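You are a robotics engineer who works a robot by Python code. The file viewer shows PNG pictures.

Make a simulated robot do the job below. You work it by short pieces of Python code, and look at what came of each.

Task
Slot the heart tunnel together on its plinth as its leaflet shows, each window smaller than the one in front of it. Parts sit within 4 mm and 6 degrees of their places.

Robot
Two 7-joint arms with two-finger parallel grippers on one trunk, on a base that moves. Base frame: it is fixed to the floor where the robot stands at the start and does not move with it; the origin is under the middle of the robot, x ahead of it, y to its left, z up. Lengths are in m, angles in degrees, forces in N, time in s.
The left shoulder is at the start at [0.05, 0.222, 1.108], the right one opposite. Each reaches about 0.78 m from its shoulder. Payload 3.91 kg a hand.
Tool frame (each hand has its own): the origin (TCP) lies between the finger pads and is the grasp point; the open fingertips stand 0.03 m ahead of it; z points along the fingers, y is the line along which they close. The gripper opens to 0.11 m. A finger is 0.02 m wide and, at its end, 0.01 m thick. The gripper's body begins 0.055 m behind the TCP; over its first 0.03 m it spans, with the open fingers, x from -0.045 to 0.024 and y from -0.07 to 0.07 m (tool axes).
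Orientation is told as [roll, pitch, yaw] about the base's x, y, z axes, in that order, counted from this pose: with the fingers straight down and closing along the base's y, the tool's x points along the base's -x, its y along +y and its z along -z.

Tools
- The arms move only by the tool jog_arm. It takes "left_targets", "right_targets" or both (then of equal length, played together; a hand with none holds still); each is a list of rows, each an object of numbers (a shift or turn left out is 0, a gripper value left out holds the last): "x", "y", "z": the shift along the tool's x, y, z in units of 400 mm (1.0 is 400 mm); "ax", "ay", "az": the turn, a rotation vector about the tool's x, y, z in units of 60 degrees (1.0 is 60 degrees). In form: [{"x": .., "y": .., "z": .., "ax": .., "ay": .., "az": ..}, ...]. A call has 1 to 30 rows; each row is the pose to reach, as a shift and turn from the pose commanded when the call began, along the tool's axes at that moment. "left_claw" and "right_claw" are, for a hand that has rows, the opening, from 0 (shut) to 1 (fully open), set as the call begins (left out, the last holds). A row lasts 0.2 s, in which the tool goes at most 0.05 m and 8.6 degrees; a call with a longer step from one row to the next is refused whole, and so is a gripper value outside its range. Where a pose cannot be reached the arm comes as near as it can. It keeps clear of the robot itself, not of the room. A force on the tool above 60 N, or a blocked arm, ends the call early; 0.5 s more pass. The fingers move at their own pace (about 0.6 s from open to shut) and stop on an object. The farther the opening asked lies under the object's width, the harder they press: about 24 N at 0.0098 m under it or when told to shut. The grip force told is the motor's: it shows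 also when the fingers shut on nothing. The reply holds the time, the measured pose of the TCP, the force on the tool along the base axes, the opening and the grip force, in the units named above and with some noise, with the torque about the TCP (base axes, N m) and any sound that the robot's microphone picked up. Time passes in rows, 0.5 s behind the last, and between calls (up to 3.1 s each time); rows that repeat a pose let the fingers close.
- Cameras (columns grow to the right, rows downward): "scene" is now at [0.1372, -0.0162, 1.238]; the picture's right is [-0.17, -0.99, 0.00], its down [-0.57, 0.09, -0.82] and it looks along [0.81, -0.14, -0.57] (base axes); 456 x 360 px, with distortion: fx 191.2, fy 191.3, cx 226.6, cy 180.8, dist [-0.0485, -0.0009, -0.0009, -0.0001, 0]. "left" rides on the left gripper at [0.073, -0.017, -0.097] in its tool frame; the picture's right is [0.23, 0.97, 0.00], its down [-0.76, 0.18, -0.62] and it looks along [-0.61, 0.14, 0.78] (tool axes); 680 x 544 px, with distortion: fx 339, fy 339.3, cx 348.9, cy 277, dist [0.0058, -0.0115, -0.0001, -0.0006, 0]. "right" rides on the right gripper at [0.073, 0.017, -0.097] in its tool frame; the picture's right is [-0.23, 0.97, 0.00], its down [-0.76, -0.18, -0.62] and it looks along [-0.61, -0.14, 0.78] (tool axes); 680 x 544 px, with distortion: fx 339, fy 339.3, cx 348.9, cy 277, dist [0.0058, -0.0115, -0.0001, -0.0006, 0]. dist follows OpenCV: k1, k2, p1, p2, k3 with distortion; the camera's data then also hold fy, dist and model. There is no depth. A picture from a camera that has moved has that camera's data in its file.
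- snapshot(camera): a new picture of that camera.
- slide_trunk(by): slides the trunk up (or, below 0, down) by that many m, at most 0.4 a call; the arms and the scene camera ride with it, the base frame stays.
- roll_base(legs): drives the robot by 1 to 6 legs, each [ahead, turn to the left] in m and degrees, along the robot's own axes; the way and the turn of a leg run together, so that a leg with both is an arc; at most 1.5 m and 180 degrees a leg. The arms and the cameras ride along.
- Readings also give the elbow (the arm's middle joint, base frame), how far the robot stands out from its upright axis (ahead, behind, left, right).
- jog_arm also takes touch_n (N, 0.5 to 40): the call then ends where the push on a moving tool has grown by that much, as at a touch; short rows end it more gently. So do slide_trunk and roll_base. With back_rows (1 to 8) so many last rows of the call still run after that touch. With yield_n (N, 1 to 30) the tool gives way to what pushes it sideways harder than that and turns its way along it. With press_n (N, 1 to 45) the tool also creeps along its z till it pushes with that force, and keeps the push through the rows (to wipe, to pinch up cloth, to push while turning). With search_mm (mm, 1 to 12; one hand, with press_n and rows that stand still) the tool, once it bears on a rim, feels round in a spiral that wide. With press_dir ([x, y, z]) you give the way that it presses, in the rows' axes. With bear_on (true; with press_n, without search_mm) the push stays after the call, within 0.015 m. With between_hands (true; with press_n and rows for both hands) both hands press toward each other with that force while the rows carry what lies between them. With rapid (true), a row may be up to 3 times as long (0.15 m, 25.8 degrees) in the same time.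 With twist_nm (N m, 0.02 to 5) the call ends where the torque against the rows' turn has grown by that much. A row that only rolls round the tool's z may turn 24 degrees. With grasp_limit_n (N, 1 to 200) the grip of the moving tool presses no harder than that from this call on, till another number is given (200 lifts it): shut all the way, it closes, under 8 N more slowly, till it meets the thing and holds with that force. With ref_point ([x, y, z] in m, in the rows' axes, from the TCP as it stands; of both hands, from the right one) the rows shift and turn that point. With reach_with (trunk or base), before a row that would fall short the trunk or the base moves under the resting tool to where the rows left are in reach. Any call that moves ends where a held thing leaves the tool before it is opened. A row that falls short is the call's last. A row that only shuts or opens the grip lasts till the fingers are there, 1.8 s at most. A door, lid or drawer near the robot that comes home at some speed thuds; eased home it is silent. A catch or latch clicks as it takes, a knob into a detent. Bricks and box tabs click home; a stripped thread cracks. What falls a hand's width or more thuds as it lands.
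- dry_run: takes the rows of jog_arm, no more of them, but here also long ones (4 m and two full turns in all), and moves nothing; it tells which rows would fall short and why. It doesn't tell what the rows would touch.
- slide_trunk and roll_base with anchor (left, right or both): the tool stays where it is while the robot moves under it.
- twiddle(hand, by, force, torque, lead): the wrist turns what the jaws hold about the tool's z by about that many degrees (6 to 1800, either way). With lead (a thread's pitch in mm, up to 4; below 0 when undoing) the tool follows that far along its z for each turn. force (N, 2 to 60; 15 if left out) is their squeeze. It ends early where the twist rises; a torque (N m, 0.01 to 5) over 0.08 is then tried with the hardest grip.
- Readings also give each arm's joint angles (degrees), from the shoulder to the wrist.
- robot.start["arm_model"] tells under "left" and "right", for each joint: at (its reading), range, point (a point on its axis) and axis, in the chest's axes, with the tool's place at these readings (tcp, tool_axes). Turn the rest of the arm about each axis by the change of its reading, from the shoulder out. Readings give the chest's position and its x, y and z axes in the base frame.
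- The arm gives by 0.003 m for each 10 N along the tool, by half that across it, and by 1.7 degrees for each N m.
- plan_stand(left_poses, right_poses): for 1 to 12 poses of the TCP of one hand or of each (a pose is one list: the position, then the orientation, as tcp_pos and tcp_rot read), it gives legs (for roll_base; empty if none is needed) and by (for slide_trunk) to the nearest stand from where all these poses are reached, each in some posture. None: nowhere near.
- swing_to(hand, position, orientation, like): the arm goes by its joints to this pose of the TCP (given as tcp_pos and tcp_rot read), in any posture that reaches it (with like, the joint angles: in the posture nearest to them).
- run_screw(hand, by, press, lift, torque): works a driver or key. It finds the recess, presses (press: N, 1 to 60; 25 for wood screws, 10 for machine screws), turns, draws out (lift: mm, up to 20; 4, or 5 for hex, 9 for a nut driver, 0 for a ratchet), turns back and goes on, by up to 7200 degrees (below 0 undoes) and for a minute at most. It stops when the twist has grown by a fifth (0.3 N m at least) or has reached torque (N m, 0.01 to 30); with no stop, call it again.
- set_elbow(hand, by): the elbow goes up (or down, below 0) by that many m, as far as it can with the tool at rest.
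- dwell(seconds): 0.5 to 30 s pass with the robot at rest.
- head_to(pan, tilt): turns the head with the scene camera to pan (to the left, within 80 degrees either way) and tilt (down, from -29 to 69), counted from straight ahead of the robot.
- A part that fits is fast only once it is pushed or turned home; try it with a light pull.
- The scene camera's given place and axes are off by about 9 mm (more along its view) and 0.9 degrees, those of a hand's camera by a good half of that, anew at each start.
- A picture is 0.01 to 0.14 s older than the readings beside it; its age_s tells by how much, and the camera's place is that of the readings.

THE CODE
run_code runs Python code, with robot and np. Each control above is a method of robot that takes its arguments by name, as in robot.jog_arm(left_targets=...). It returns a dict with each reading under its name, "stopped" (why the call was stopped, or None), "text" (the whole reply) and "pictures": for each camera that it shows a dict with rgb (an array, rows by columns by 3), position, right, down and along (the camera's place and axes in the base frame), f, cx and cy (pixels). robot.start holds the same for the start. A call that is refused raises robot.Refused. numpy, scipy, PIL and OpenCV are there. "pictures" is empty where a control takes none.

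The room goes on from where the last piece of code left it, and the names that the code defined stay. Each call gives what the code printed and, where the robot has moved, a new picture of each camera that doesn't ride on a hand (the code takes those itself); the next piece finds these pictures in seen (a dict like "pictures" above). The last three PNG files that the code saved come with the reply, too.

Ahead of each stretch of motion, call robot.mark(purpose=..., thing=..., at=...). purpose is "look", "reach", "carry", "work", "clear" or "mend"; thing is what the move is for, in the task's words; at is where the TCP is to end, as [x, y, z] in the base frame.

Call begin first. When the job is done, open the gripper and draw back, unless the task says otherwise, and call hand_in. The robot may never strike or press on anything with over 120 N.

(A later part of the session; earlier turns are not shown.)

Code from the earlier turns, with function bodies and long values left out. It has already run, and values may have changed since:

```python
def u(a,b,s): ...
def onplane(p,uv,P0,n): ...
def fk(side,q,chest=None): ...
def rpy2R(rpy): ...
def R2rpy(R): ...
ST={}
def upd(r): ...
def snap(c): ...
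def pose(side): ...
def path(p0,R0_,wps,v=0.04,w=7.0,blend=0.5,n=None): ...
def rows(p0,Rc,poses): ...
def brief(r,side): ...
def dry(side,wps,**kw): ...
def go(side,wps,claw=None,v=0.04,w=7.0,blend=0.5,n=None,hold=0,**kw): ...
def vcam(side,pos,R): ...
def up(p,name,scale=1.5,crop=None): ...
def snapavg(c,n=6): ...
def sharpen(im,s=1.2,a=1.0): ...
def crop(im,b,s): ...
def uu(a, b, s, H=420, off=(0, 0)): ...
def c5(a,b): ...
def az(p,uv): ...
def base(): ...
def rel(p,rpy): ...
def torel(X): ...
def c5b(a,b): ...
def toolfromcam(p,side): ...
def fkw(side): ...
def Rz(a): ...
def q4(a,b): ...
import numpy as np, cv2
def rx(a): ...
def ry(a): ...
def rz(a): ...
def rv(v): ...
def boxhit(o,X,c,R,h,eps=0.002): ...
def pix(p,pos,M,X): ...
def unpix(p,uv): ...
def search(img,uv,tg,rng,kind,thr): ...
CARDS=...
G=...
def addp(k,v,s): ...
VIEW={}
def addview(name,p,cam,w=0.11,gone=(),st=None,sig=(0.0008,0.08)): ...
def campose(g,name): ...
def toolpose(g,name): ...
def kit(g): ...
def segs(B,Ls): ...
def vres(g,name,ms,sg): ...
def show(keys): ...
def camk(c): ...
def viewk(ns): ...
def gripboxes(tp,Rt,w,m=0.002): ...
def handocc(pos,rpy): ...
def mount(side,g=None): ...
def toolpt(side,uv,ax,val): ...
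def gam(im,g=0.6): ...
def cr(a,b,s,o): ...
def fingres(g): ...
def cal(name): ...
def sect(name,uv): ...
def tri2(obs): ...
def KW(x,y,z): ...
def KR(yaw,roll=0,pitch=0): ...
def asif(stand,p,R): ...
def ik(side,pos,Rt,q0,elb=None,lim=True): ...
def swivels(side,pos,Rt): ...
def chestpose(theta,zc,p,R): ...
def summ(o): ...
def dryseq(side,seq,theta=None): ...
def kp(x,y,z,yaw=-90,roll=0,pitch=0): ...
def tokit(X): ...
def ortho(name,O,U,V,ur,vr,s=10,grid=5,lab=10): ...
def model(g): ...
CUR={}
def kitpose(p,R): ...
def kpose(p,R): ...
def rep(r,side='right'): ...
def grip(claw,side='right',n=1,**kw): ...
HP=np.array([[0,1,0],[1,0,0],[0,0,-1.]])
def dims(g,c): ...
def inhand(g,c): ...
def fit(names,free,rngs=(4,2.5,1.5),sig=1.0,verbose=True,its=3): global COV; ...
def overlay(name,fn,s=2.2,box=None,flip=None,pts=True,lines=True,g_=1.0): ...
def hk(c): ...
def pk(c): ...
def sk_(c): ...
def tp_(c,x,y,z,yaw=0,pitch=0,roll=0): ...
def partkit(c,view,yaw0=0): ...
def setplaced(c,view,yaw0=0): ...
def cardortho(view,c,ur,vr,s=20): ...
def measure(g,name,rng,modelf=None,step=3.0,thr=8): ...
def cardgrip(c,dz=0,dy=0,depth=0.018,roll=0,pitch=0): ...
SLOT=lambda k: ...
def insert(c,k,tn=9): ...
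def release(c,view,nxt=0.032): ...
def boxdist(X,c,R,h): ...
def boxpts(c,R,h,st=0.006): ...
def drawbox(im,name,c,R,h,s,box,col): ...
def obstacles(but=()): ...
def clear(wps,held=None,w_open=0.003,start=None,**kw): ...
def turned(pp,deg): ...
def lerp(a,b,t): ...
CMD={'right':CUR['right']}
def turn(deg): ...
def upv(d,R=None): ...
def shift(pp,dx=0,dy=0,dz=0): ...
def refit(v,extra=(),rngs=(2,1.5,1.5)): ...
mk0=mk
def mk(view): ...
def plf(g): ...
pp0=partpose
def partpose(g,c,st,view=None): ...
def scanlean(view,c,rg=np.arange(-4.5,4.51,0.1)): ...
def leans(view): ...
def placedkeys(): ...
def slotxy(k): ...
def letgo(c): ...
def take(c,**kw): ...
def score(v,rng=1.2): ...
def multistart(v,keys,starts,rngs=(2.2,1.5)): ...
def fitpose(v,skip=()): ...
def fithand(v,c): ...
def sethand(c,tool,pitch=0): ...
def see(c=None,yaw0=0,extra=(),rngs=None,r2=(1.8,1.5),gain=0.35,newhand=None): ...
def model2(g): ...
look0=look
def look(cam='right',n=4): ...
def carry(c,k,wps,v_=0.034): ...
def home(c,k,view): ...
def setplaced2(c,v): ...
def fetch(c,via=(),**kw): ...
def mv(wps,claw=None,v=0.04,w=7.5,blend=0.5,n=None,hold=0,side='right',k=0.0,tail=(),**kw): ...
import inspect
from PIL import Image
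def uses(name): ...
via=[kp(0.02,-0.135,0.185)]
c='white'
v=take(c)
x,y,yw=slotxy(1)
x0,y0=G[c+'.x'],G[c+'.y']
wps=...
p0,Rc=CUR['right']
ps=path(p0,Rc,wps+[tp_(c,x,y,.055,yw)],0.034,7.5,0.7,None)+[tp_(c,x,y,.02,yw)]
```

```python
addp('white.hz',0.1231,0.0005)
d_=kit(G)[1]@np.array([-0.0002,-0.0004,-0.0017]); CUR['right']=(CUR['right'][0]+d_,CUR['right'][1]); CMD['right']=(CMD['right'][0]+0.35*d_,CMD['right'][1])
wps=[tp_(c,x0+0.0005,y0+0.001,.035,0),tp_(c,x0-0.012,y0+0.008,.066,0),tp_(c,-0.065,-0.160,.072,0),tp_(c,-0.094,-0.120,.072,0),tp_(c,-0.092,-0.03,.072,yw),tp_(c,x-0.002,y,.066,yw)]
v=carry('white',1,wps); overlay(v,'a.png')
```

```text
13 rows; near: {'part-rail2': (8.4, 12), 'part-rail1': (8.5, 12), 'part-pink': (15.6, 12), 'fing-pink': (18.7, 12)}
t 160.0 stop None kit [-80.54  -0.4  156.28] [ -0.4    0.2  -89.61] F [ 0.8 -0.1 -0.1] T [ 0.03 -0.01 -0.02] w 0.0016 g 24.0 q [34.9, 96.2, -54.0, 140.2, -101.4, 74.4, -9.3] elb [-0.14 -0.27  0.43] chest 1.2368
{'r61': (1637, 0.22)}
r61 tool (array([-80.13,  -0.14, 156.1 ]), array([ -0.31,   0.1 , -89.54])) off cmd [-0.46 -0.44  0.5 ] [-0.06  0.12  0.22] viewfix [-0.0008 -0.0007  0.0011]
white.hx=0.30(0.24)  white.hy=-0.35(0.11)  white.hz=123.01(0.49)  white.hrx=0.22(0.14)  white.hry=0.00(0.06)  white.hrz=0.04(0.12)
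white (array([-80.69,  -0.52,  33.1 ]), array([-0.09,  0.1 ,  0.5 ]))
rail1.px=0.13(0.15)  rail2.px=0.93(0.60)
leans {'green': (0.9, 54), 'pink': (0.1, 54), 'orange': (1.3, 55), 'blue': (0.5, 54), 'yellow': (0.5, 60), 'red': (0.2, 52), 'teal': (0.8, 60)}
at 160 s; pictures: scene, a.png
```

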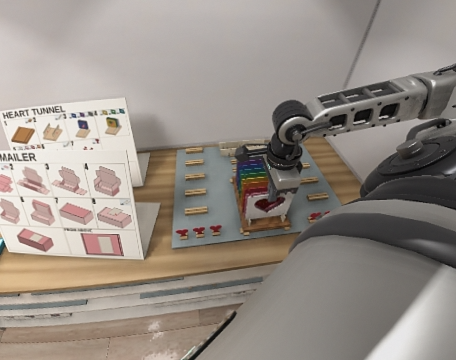

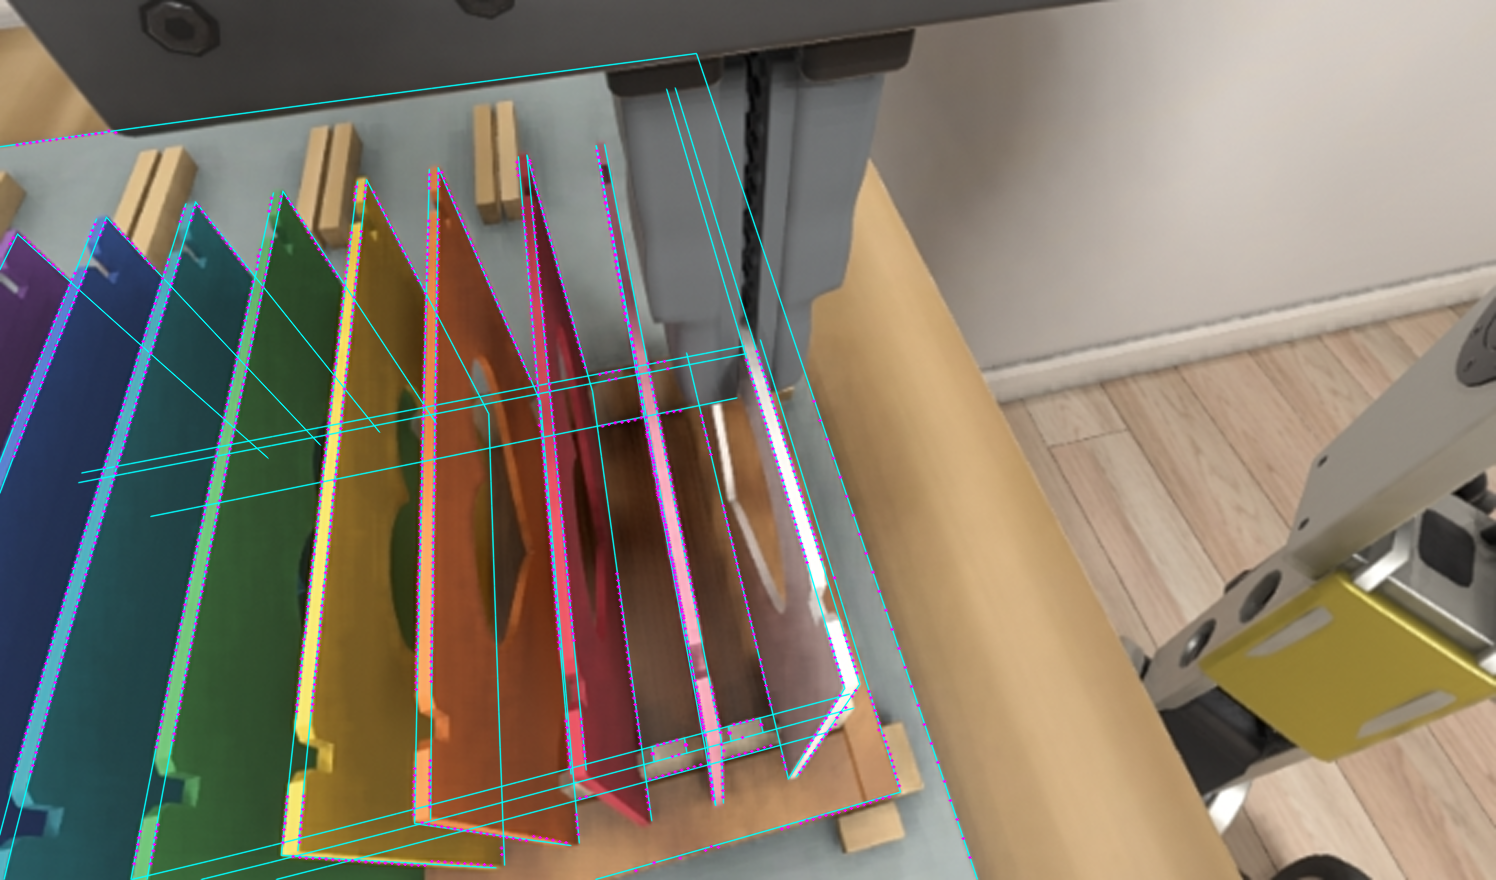

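```python
v=home('white',1,v)
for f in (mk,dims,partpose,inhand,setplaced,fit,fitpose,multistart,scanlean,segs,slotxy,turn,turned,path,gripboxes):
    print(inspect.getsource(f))
print({k:round(float(G[k]),4) for k in G if k.startswith('rail')})
```

```text
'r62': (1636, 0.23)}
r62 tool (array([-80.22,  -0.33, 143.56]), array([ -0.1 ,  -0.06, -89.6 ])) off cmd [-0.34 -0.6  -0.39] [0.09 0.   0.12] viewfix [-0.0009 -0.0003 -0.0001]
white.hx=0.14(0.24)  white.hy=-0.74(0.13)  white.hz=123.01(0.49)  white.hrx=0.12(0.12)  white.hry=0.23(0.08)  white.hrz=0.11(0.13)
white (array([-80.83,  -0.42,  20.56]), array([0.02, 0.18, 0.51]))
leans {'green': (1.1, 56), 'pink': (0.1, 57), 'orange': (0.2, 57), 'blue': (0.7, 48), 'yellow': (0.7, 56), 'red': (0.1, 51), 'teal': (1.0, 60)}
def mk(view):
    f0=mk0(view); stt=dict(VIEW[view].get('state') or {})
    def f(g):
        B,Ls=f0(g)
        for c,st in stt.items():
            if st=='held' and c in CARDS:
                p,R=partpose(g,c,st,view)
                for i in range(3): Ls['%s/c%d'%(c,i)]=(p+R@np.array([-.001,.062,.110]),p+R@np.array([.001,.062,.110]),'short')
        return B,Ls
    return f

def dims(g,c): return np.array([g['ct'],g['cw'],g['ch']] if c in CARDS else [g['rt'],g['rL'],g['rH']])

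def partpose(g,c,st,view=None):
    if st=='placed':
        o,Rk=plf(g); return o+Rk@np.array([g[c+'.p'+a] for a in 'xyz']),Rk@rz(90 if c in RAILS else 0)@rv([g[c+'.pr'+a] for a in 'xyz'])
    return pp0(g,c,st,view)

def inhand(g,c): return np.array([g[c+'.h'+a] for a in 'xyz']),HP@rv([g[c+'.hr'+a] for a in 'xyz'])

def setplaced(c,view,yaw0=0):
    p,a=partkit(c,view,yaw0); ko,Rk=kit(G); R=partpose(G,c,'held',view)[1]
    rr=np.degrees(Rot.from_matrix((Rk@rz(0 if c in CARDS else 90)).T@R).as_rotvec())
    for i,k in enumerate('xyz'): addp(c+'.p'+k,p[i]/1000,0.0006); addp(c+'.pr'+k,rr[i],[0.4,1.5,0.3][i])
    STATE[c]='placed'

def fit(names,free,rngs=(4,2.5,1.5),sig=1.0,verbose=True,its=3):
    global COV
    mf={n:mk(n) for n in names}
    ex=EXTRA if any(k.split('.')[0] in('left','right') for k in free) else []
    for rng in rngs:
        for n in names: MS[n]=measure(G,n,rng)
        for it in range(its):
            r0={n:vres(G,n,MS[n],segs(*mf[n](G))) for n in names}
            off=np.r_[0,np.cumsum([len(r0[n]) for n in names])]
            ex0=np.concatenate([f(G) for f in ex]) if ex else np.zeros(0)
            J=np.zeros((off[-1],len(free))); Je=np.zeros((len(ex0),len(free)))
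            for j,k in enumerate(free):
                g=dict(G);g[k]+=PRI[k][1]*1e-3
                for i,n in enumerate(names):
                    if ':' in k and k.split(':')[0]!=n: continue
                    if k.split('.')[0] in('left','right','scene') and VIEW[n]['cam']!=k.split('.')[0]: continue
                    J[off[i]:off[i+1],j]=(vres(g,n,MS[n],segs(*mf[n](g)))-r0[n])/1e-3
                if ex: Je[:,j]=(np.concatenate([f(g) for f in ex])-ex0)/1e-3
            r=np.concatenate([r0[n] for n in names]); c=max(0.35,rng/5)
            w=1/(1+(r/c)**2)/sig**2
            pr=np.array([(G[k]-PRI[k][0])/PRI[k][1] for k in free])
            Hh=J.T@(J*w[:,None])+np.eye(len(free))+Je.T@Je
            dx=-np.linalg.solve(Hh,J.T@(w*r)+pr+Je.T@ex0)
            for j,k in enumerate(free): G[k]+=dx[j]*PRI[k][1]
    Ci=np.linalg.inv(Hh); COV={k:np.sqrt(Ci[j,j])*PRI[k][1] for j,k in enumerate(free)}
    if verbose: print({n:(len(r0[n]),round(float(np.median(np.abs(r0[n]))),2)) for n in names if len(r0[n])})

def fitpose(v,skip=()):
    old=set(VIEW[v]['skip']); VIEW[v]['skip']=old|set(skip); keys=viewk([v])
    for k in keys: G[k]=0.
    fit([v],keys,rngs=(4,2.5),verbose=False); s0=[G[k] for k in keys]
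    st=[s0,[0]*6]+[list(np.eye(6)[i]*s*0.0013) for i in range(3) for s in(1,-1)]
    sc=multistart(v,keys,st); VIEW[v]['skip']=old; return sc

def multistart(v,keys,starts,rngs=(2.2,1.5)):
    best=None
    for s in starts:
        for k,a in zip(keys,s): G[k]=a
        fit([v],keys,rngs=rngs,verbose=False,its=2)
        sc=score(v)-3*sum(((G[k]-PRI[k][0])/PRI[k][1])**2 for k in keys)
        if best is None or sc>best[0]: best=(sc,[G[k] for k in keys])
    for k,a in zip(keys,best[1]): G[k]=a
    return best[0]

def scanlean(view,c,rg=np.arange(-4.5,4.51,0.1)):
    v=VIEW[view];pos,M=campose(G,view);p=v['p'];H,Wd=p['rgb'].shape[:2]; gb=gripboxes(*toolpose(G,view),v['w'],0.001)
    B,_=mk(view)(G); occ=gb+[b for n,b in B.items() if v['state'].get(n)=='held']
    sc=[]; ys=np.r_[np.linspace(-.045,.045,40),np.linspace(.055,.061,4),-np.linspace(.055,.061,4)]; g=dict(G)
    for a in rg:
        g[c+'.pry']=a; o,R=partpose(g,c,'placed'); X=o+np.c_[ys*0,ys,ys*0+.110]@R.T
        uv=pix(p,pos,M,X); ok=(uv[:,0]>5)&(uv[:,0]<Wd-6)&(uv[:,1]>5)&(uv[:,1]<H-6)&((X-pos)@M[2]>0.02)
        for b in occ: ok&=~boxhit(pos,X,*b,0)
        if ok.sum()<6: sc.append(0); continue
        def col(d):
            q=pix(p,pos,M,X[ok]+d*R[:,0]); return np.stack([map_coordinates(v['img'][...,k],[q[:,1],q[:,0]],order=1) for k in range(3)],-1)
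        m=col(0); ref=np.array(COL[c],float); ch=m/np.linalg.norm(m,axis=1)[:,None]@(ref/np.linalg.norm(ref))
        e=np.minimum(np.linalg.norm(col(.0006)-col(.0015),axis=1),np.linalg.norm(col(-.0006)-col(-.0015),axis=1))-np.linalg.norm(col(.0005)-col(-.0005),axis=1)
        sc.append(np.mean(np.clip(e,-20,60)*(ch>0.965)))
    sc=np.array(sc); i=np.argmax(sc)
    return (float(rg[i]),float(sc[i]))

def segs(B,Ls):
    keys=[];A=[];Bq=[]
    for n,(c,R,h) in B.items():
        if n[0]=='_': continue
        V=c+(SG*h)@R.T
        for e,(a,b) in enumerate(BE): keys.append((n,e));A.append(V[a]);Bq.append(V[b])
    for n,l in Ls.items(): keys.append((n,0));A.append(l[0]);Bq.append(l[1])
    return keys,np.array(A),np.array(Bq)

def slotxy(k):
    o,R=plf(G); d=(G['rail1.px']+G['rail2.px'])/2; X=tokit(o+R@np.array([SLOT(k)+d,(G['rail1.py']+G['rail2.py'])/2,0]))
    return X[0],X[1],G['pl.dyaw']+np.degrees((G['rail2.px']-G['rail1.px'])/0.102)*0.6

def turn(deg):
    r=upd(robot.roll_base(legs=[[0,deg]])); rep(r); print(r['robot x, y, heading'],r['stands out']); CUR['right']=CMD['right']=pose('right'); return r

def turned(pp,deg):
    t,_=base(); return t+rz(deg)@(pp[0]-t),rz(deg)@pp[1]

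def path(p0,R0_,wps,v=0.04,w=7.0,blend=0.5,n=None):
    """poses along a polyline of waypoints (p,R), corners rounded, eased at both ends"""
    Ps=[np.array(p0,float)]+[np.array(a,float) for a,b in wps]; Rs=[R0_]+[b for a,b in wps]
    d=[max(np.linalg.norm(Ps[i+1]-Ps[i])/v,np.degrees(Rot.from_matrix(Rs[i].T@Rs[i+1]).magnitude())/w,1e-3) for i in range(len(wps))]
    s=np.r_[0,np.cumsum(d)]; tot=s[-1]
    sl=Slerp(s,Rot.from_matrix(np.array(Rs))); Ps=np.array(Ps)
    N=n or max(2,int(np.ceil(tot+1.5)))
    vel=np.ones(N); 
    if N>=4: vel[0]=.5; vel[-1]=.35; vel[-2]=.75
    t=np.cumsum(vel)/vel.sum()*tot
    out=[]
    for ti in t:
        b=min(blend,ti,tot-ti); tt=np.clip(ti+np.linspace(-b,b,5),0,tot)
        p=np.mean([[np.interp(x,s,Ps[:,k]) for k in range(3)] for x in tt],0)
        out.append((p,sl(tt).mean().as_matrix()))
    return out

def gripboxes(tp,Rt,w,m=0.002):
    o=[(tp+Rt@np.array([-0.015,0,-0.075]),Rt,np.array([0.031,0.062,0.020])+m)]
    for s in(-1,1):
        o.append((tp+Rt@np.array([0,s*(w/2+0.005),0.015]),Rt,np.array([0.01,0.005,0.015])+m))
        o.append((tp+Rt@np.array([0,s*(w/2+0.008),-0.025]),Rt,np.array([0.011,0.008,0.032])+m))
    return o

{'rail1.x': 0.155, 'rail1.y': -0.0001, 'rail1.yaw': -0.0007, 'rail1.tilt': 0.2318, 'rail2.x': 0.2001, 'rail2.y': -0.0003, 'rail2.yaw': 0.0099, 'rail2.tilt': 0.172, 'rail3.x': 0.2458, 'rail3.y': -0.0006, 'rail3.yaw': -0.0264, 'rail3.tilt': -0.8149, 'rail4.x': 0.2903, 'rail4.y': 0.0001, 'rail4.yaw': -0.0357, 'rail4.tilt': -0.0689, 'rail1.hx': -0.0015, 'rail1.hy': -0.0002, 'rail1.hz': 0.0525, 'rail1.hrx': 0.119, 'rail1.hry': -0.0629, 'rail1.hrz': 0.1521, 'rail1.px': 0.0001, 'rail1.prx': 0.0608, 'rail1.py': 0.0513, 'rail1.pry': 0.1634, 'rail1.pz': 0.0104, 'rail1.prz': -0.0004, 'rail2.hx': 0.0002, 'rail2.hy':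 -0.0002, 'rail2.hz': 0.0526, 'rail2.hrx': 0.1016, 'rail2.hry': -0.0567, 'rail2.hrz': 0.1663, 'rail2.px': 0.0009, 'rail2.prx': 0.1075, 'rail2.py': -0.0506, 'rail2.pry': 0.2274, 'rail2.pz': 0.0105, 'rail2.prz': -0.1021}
at 162 s; pictures: scene
```

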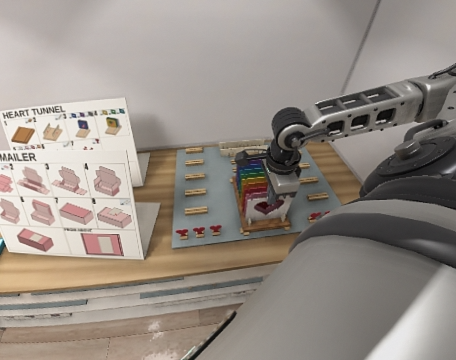

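```python
print(ST['stopped'],ST['right_contact_force'],tokit(np.array(ST['right_tcp_pos']))*1000)
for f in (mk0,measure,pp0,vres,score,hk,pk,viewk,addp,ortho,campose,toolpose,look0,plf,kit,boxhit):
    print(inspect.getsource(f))
```

```text
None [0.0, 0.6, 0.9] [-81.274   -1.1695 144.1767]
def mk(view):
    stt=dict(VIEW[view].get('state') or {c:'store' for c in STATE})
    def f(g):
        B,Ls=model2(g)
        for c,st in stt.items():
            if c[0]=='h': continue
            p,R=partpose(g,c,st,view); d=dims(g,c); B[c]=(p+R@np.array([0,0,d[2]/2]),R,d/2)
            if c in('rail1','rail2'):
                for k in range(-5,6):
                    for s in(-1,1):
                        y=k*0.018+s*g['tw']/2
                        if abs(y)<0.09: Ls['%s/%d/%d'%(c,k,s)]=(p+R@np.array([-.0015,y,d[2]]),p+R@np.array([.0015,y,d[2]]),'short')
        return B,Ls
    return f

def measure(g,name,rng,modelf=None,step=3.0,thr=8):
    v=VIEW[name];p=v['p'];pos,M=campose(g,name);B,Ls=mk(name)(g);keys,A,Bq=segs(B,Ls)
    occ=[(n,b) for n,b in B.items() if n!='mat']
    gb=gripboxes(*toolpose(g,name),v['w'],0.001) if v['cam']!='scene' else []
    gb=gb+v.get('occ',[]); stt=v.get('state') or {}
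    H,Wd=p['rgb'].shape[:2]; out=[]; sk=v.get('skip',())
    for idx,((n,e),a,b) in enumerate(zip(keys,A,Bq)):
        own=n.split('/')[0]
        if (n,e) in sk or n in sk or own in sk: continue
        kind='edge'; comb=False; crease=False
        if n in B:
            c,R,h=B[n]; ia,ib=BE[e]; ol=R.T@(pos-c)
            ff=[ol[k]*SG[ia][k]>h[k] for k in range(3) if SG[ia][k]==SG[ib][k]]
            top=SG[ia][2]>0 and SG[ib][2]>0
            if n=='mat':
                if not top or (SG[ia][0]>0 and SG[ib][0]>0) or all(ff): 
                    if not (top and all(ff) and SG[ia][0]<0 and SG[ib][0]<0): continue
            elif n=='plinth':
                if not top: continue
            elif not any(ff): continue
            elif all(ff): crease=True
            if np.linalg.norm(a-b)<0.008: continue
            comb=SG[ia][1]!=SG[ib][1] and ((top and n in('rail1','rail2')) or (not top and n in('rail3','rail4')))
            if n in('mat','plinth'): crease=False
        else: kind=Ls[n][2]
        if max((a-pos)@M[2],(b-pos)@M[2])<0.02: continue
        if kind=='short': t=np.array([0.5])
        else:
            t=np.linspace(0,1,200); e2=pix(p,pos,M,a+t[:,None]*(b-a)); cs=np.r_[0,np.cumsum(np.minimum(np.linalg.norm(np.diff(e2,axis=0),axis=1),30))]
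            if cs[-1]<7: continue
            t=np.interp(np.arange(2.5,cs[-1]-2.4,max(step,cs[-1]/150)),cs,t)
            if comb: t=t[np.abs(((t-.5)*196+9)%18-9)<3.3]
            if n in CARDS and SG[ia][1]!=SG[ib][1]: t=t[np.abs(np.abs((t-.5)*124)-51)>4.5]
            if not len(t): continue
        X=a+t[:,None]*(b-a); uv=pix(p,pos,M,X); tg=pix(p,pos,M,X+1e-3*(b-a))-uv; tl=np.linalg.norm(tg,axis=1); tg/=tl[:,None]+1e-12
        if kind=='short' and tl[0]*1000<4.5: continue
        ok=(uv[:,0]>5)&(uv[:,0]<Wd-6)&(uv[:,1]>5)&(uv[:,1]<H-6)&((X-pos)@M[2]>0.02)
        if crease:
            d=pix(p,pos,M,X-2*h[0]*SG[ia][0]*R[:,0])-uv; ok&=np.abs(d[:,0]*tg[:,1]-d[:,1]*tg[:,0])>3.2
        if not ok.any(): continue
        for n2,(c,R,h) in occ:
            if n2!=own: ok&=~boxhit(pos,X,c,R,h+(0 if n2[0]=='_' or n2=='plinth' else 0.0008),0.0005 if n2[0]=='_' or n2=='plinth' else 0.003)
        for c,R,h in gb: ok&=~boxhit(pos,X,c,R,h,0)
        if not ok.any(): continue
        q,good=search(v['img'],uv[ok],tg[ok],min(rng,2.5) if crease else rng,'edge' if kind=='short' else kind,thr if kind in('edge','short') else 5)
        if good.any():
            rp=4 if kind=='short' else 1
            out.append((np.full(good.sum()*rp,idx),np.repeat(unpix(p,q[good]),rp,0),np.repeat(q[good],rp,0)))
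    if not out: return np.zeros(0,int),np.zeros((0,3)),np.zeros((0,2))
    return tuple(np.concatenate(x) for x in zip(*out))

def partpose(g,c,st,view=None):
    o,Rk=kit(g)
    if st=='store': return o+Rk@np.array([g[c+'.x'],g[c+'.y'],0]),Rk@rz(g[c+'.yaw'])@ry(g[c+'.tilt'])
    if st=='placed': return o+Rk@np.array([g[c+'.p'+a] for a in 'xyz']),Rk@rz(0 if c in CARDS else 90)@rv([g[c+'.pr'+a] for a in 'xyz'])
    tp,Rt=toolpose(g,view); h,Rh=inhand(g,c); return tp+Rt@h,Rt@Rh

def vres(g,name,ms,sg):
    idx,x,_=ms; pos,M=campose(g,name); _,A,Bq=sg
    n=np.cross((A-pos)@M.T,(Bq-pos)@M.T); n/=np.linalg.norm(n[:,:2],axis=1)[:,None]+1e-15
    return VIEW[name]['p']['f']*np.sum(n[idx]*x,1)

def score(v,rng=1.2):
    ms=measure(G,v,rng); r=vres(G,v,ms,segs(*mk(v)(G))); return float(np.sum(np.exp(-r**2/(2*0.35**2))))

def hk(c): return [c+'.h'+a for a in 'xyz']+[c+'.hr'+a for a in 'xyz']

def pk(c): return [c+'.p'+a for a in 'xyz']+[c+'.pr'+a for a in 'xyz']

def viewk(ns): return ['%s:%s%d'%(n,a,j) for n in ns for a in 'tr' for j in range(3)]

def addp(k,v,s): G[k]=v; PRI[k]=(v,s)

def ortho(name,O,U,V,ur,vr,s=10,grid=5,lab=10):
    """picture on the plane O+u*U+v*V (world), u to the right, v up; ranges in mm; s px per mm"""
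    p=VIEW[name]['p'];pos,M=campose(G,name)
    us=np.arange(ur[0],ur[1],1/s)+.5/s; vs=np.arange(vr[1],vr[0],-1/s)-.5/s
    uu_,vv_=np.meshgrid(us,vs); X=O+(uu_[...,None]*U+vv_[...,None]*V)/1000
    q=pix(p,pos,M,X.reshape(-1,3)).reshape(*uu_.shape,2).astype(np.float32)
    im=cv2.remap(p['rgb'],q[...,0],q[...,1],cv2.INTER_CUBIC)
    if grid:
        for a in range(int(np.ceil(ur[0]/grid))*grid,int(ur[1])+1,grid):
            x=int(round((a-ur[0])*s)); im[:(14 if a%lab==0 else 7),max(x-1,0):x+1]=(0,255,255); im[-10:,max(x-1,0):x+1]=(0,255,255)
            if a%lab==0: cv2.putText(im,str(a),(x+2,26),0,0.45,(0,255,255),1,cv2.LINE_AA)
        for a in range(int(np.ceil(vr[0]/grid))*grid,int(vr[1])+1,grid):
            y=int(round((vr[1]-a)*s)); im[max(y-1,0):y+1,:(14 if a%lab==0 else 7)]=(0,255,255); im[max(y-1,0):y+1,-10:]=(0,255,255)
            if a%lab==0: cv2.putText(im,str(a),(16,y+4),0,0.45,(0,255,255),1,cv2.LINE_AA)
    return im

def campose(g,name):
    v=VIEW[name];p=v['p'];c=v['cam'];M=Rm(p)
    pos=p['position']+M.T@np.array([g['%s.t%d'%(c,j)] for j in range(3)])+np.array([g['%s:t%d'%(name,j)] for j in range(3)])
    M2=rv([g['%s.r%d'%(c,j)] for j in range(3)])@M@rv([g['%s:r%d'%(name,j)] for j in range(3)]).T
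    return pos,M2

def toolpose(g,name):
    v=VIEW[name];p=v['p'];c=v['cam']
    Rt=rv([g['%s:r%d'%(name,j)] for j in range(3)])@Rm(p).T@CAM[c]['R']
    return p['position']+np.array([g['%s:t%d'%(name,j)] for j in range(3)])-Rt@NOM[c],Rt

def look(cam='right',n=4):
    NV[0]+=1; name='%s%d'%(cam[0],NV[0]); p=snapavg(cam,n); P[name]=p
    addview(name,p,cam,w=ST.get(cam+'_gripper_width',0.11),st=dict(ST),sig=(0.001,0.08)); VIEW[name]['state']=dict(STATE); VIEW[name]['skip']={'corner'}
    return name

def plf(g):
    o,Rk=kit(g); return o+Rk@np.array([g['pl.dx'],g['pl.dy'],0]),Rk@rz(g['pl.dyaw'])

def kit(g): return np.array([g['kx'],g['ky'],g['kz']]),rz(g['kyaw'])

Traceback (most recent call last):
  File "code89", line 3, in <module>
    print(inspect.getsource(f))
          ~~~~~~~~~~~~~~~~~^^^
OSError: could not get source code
at 162 s; pictures: none, as the robot has not moved
```

```python
def railgrip(c,dz=0,dx=0,depth=0.0085,pitch=0):
    tip=KW(G[c+'.x']+dx,G[c+'.y'],0)+kit(G)[1]@ry(pitch)@np.array([0,0,0.036-depth]); Rt=kit(G)[1]@ry(pitch)@kit(G)[1].T@KR(-90,0,0)
    return tip-0.03*Rt[:,2]+np.array([0,0,dz]),Rt
setplaced2('white',v)
st0=upv(0.036)
wp=[kp(0.13,0,0.185),railgrip('rail3',0.045),railgrip('rail3')]
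clear(wp,w_open=0.024,start=st0,v=0.04,blend=0.6)
seq=[st0]+wp+[railgrip('rail3',0.05),kp(0.19,0.01,0.215,-80),kp(0.0,0.051,0.215,0),kp(0.0,0.051,0.160,0),kp(0.0,-0.051,0.215,0),kp(0.0,-0.051,0.160,0)]
dryseq('right',seq)
print(base(), G['rH'],G['rL'],G['rt'],G['tw'])
print(kpose(*railgrip('rail3')), HP)
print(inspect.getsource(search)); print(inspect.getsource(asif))
```

```text
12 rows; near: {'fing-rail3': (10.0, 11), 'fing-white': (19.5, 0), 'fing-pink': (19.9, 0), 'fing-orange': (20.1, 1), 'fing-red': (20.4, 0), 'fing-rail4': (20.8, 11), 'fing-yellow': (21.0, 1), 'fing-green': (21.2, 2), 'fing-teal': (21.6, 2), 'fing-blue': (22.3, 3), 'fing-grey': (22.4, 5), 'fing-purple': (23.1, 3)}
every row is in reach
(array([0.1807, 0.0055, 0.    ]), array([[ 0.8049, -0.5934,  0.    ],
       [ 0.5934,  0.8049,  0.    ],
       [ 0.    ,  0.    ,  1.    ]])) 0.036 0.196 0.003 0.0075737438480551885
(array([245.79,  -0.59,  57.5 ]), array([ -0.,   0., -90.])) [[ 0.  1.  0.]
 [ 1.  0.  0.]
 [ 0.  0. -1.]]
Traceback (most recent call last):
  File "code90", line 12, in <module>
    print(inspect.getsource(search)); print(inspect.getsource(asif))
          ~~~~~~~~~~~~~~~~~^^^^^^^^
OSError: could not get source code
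at 162 s; pictures: scene
```

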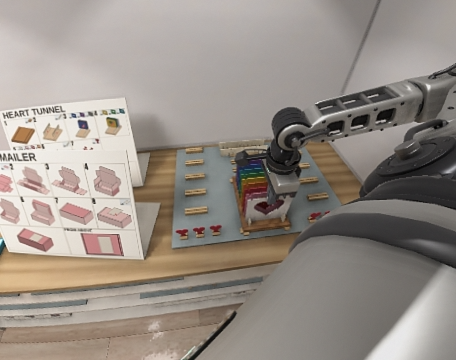

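```python
letgo('white'); va=see()
robot.mark(purpose="reach",thing="top comb",at=railgrip('rail3')[0].tolist())
r=mv([kp(0.13,0,0.185),railgrip('rail3',0.045),railgrip('rail3')],claw=0.22,v=0.04,w=8,blend=0.6,hold=1)
v=see(); overlay(va,'b.png'); overlay(v,'a.png')
```

```text
t 162.5 stop None kit [-81.28  -1.27 144.08] [ -0.2    0.1  -89.71] F [ 0.3 -0.2  1.3] T [-0.01 -0.02 -0.01] w 0.0063 g 0.0 q [33.2, 95.4, -55.5, 139.5, -104.3, 72.6, -8.7] elb [-0.14 -0.26  0.43] chest 1.2368
t 163.5 stop None kit [-81.17   1.03 180.08] [ -0.2    0.1  -89.71] F [0.5 0.3 0.5] T [0.03 0.02 0.  ] w 0.0063 g 0.1 q [37.0, 98.1, -50.7, 141.6, -96.6, 76.8, -9.9] elb [-0.15 -0.27  0.44] chest 1.2368
{'r63': (1681, 0.18)}
r63 tool (array([-81.03,   0.33, 178.89]), array([ -0.2 ,  -0.02, -89.62])) off cmd [-1.03  0.27 -0.93] [-0.04  0.04  0.06] viewfix [-0.0004 -0.0006  0.0007]
leans {'green': (0.6, 53), 'pink': (0.1, 58), 'purple': (1.0, 50), 'orange': (-0.0, 54), 'blue': (0.1, 57), 'yellow': (0.3, 60), 'white': (0.2, 58), 'red': (-0.0, 50), 'teal': (0.4, 55)}
t 166.4 stop None kit [244.18  -0.9   57.28] [ -0.1   -0.1  -90.11] F [ 0.9 -0.1 -0.1] T [ 0.    0.02 -0.01] w 0.0246 g 0.1 q [59.9, 42.6, -50.8, 30.9, -116.3, 80.1, -73.1] elb [-0.03 -0.07  0.3 ] chest 1.2368
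{'r64': (547, 0.15)}
r64 tool (array([245.19,  -1.1 ,  56.79]), array([ -0.07,  -0.01, -90.14])) off cmd [-0.6  -0.51 -0.71] [-0.07 -0.01 -0.14] viewfix [ 0.0004 -0.0007 -0.0004]
at 166 s; pictures: scene, b.png, a.png
```

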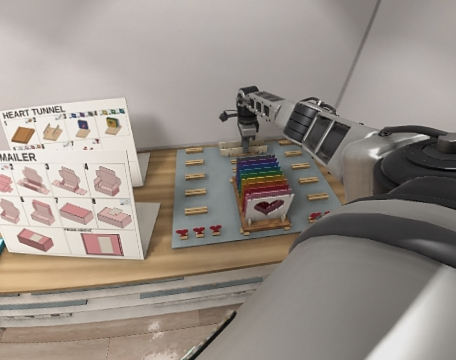

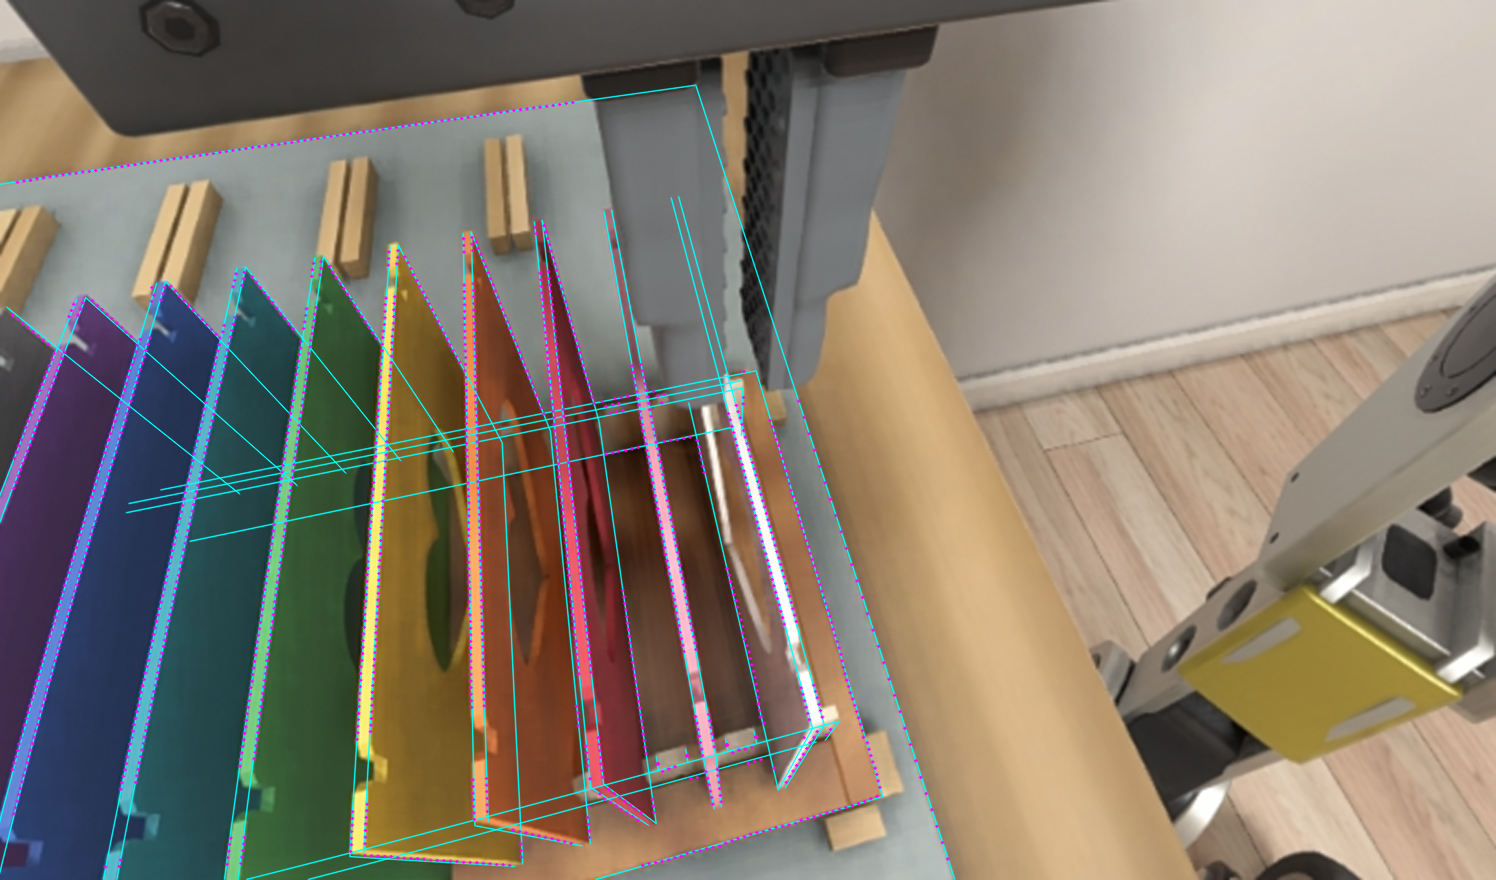

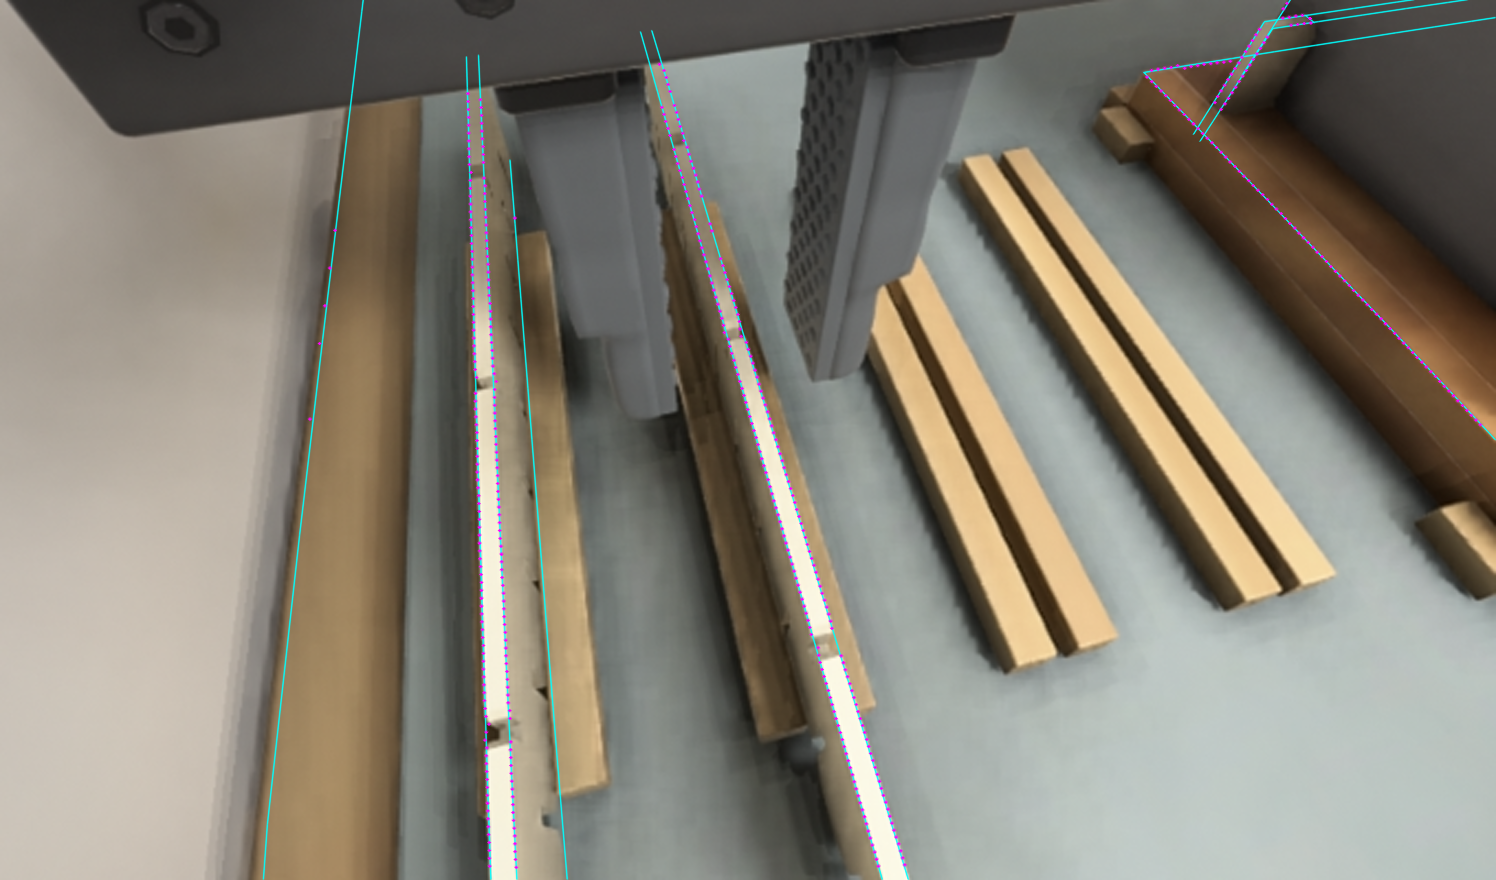

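```python
ko,Rk=kit(G)
ims=[ortho(v,KW(G[c+'.x']+0.036*np.sin(np.radians(G[c+'.tilt'])),G[c+'.y'],0.036),Rk[:,1],-Rk[:,0],(-70,70),(-5,5),s=11) for c in('rail3','rail4')]
Image.fromarray(np.vstack(ims)).save('a.png')
for c in('rail3','rail4'):
    im=ortho(v,KW(G[c+'.x']+0.036*np.sin(np.radians(G[c+'.tilt'])),G[c+'.y'],0.036),Rk[:,1],-Rk[:,0],(-70,70),(-0.8,0.8),s=10,grid=0).astype(float).mean((0,2))
    g_=np.gradient(im); us=np.arange(-70,70,0.1)+0.05
    for y0 in(-54,0,54):
        m=np.abs(us-y0)<5; a=us[m][np.argmin(g_[m])]; b=us[m][np.argmax(g_[m])]; print(c,y0,round(a,2),round(b,2),round(b-a,2),round((a+b)/2,2))
```

```text
rail3 -54 -56.05 -51.95 4.1 -54.0
rail3 0 -0.15 2.25 2.4 1.05
rail3 54 53.25 56.35 3.1 54.8
rail4 -54 -56.55 -52.35 4.2 -54.45
rail4 0 -0.75 1.65 2.4 0.45
rail4 54 53.15 55.65 2.5 54.4
at 166 s; pictures: a.png
```

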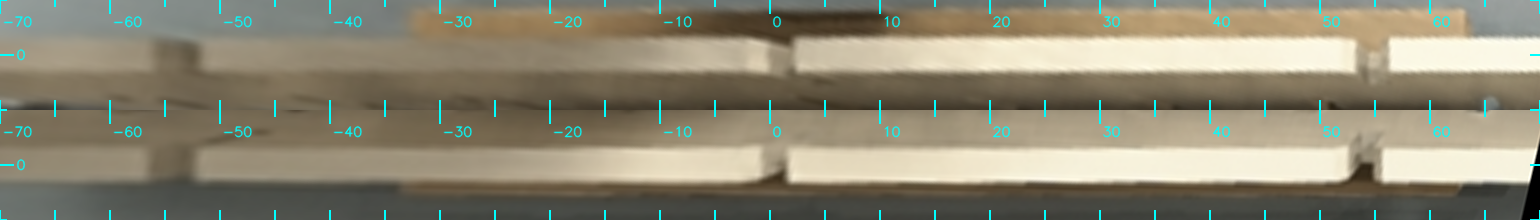

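```python
mk1=mk
def mk(view):
    f1=mk1(view); stt=dict(VIEW[view].get('state') or {}); cp=VIEW[view]['p']['position']
    sg={}
    for c in('rail3','rail4'):
        if c in stt:
            p,R=partpose(G,c,stt[c],view); yc=(R.T@(cp-p))[1]; sg[c]=[np.sign(yc-y0) for y0 in(-.054,0,.054)]
    def f(g):
        B,Ls=f1(g)
        for c in sg:
            p,R=partpose(g,c,stt[c],view)
            for i,y0 in enumerate((-.054,0,.054)):
                y=y0+sg[c][i]*0.00205
                for j in range(2): Ls['%s/n%d/%d'%(c,i,j)]=(p+R@np.array([-.0015,y,.036]),p+R@np.array([.0015,y,.036]),'short')
        return B,Ls
    return f
fit([v],viewk([v])+['rail3.y','rail4.y','rail3.tilt','rail4.tilt'],rngs=(2,1.5)); show(['rail3.y','rail4.y','rail3.tilt','rail4.tilt']); print(kpose(*toolpose(G,v)))
for k in('rail3.y','rail4.y'): addp(k,G[k],0.0003)
c='rail3'
r=mv([railgrip(c)],claw=0.0,n=2,hold=1,k=0.7)
if ST['right_grip_force']<15: grip(0.0)
sethand(c,CUR['right']); v=see(c,rngs=(2.5,2),r2=(2.5,1.5),newhand=0); overlay(v,'a.png')
```

```text
{'r64': (606, 0.14)}
rail3.y=-0.86(0.21)  rail4.y=-0.88(0.23)  rail3.tilt=-2.04(0.27)  rail4.tilt=-1.23(0.28)
(array([244.39,  -1.64,  56.68]), array([ -0.07,  -0.18, -90.13]))
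t 167.0 stop None kit [244.47  -1.11  57.88] [ -0.2   -0.1  -90.11] F [-1.2 -0.2  0.8] T [ 0.01  0.07 -0.03] w 0.0028 g 24.5 q [60.3, 42.2, -50.8, 30.0, -116.4, 80.0, -73.6] elb [-0.03 -0.06  0.31] chest 1.2368
{'r65': (525, 0.13)}
r65 tool (array([244.97,  -2.03,  56.65]), array([ -0.03,  -0.12, -90.14])) off cmd [-1.1  -1.41 -1.18] [-0.07 -0.12 -0.2 ] viewfix [-0.0009 -0.001   0.0001]
rail3.hx=1.11(0.20)  rail3.hy=-0.27(0.16)  rail3.hz=56.48(0.48)  rail3.hrx=0.07(0.20)  rail3.hry=0.03(0.20)  rail3.hrz=0.16(0.09)
rail3 (array([244.82,  -0.96,   0.16]), array([ 0.03, -0.09,  0.02]))
at 167 s; pictures: scene, a.png
```

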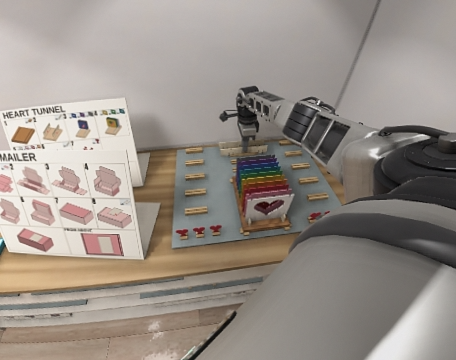

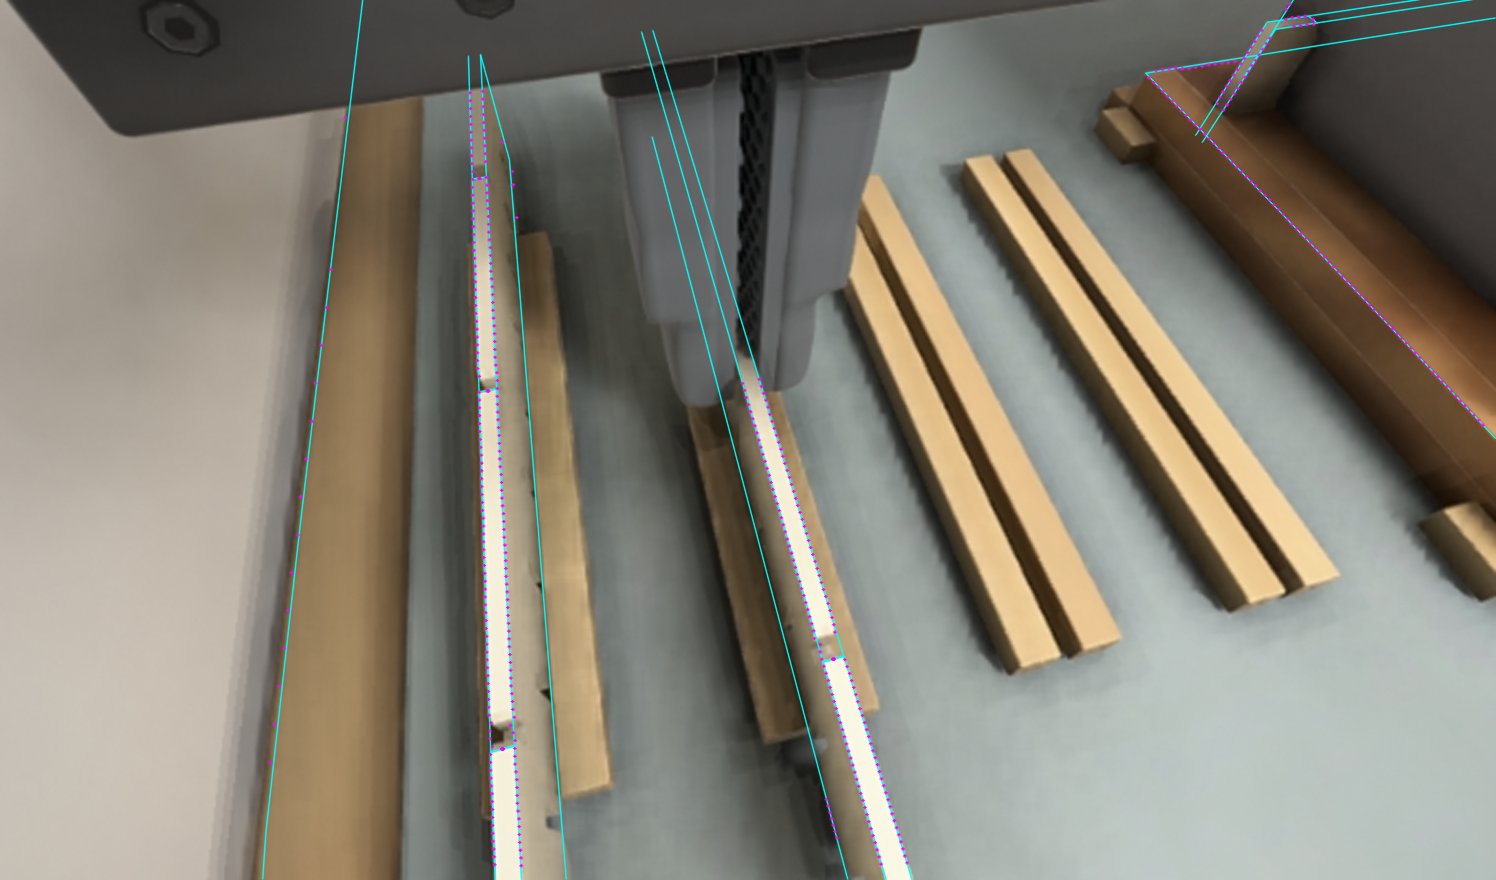

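```python
for th in (55,50,45):
  for s in (1,-1):
    print(th,s,end=' '); dryseq('right',[kp(0.2,0,0.2,-60),kp(0.1,s*0.03,0.21,-20),kp(0,s*0.051,0.2,0),kp(0,s*0.051,0.16,0)],theta=th)
def combxy(s,dx=0):
    o,R=plf(G); X=tokit(o+R@np.array([(G['rail1.px']+G['rail2.px'])/2+dx,(G['rail1.py']+G['rail2.py'])/2+s*0.051,0]))
    return X[0],X[1],90+G['pl.dyaw']
print(combxy(1),combxy(-1))
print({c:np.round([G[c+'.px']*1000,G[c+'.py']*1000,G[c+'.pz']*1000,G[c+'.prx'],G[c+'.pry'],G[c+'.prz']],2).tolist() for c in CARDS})
```

```text
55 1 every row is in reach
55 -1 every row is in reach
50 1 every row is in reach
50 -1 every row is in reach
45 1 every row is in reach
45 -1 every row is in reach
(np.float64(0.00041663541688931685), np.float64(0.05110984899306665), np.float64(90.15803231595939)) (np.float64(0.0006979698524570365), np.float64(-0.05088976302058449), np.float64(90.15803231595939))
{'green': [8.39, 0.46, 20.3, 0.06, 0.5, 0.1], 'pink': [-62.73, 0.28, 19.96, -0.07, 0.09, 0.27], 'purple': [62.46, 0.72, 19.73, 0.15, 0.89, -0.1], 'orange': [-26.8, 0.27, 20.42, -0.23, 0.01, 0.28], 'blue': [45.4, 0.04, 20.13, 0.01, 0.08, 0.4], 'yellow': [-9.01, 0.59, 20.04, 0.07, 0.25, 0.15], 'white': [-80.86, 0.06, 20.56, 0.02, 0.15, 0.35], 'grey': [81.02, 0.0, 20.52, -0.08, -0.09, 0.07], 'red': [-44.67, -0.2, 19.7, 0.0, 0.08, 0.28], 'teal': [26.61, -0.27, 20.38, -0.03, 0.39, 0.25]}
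at 167 s; pictures: scene
```

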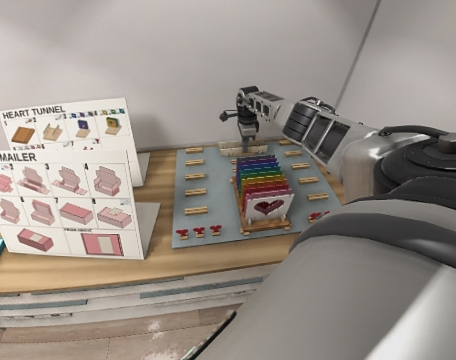

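```python
x,y,yw=combxy(-1,0.0008); p,a=partkit(c,v); x0,y0=p[0]/1000,p[1]/1000
wps=[tp_(c,x0+0.0004,y0,.028,0),tp_(c,0.236,-0.002,.062,6),tp_(c,0.195,-0.016,.152,42),tp_(c,0.04,-0.047,.156,84),tp_(c,x,y,.148,yw),tp_(c,x,y,.137,yw)]
clear(wps,c,v=0.03,w=8,blend=0.7)
robot.mark(purpose="carry",thing="top comb",at=tp_(c,x,y,0.104,yw)[0].tolist())
r=mv(wps,v=0.03,w=8,blend=0.7,hold=1)
v=see(c,90); overlay(v,'a.png')
```

```text
16 rows; near: {'part-orange': (6.4, 15), 'part-grey': (6.5, 15), 'part-white': (6.5, 15), 'part-teal': (6.6, 15), 'part-green': (6.7, 15), 'part-blue': (6.9, 15), 'part-pink': (7.0, 15), 'part-yellow': (7.1, 15), 'part-purple': (7.4, 15), 'part-red': (7.4, 15)}
t 171.2 stop None kit [  3.94 -51.1  194.88] [-0.1  -0.1   0.19] F [0.  0.3 0.4] T [0.   0.02 0.01] w 0.0028 g 23.6 q [44.2, 101.3, -54.8, 123.3, -88.8, 77.3, -121.8] elb [-0.17 -0.28  0.44] chest 1.2368
{'r66': (1562, 0.18)}
r66 tool (array([  3.8 , -50.58, 194.79]), array([-0.07, -0.06, -0.  ])) off cmd [1.27 0.07 1.31] [-0.1   0.01 -0.  ] viewfix [-0.0005 -0.0011 -0.0004]
rail3.hx=1.05(0.20)  rail3.hy=-0.16(0.11)  rail3.hz=56.51(0.49)  rail3.hrx=0.06(0.20)  rail3.hry=-0.09(0.13)  rail3.hrz=0.11(0.09)
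rail3 (array([  2.81, -50.81, 138.28]), array([ 0.02, -0.  ,  0.11]))
leans {'green': (1.0, 53), 'pink': (0.2, 58), 'purple': (1.3, 49), 'orange': (0.4, 55), 'blue': (0.6, 48), 'yellow': (0.7, 55), 'grey': (2.2, 7), 'red': (0.5, 57), 'teal': (0.9, 53)}
at 171 s; pictures: scene, a.png
```

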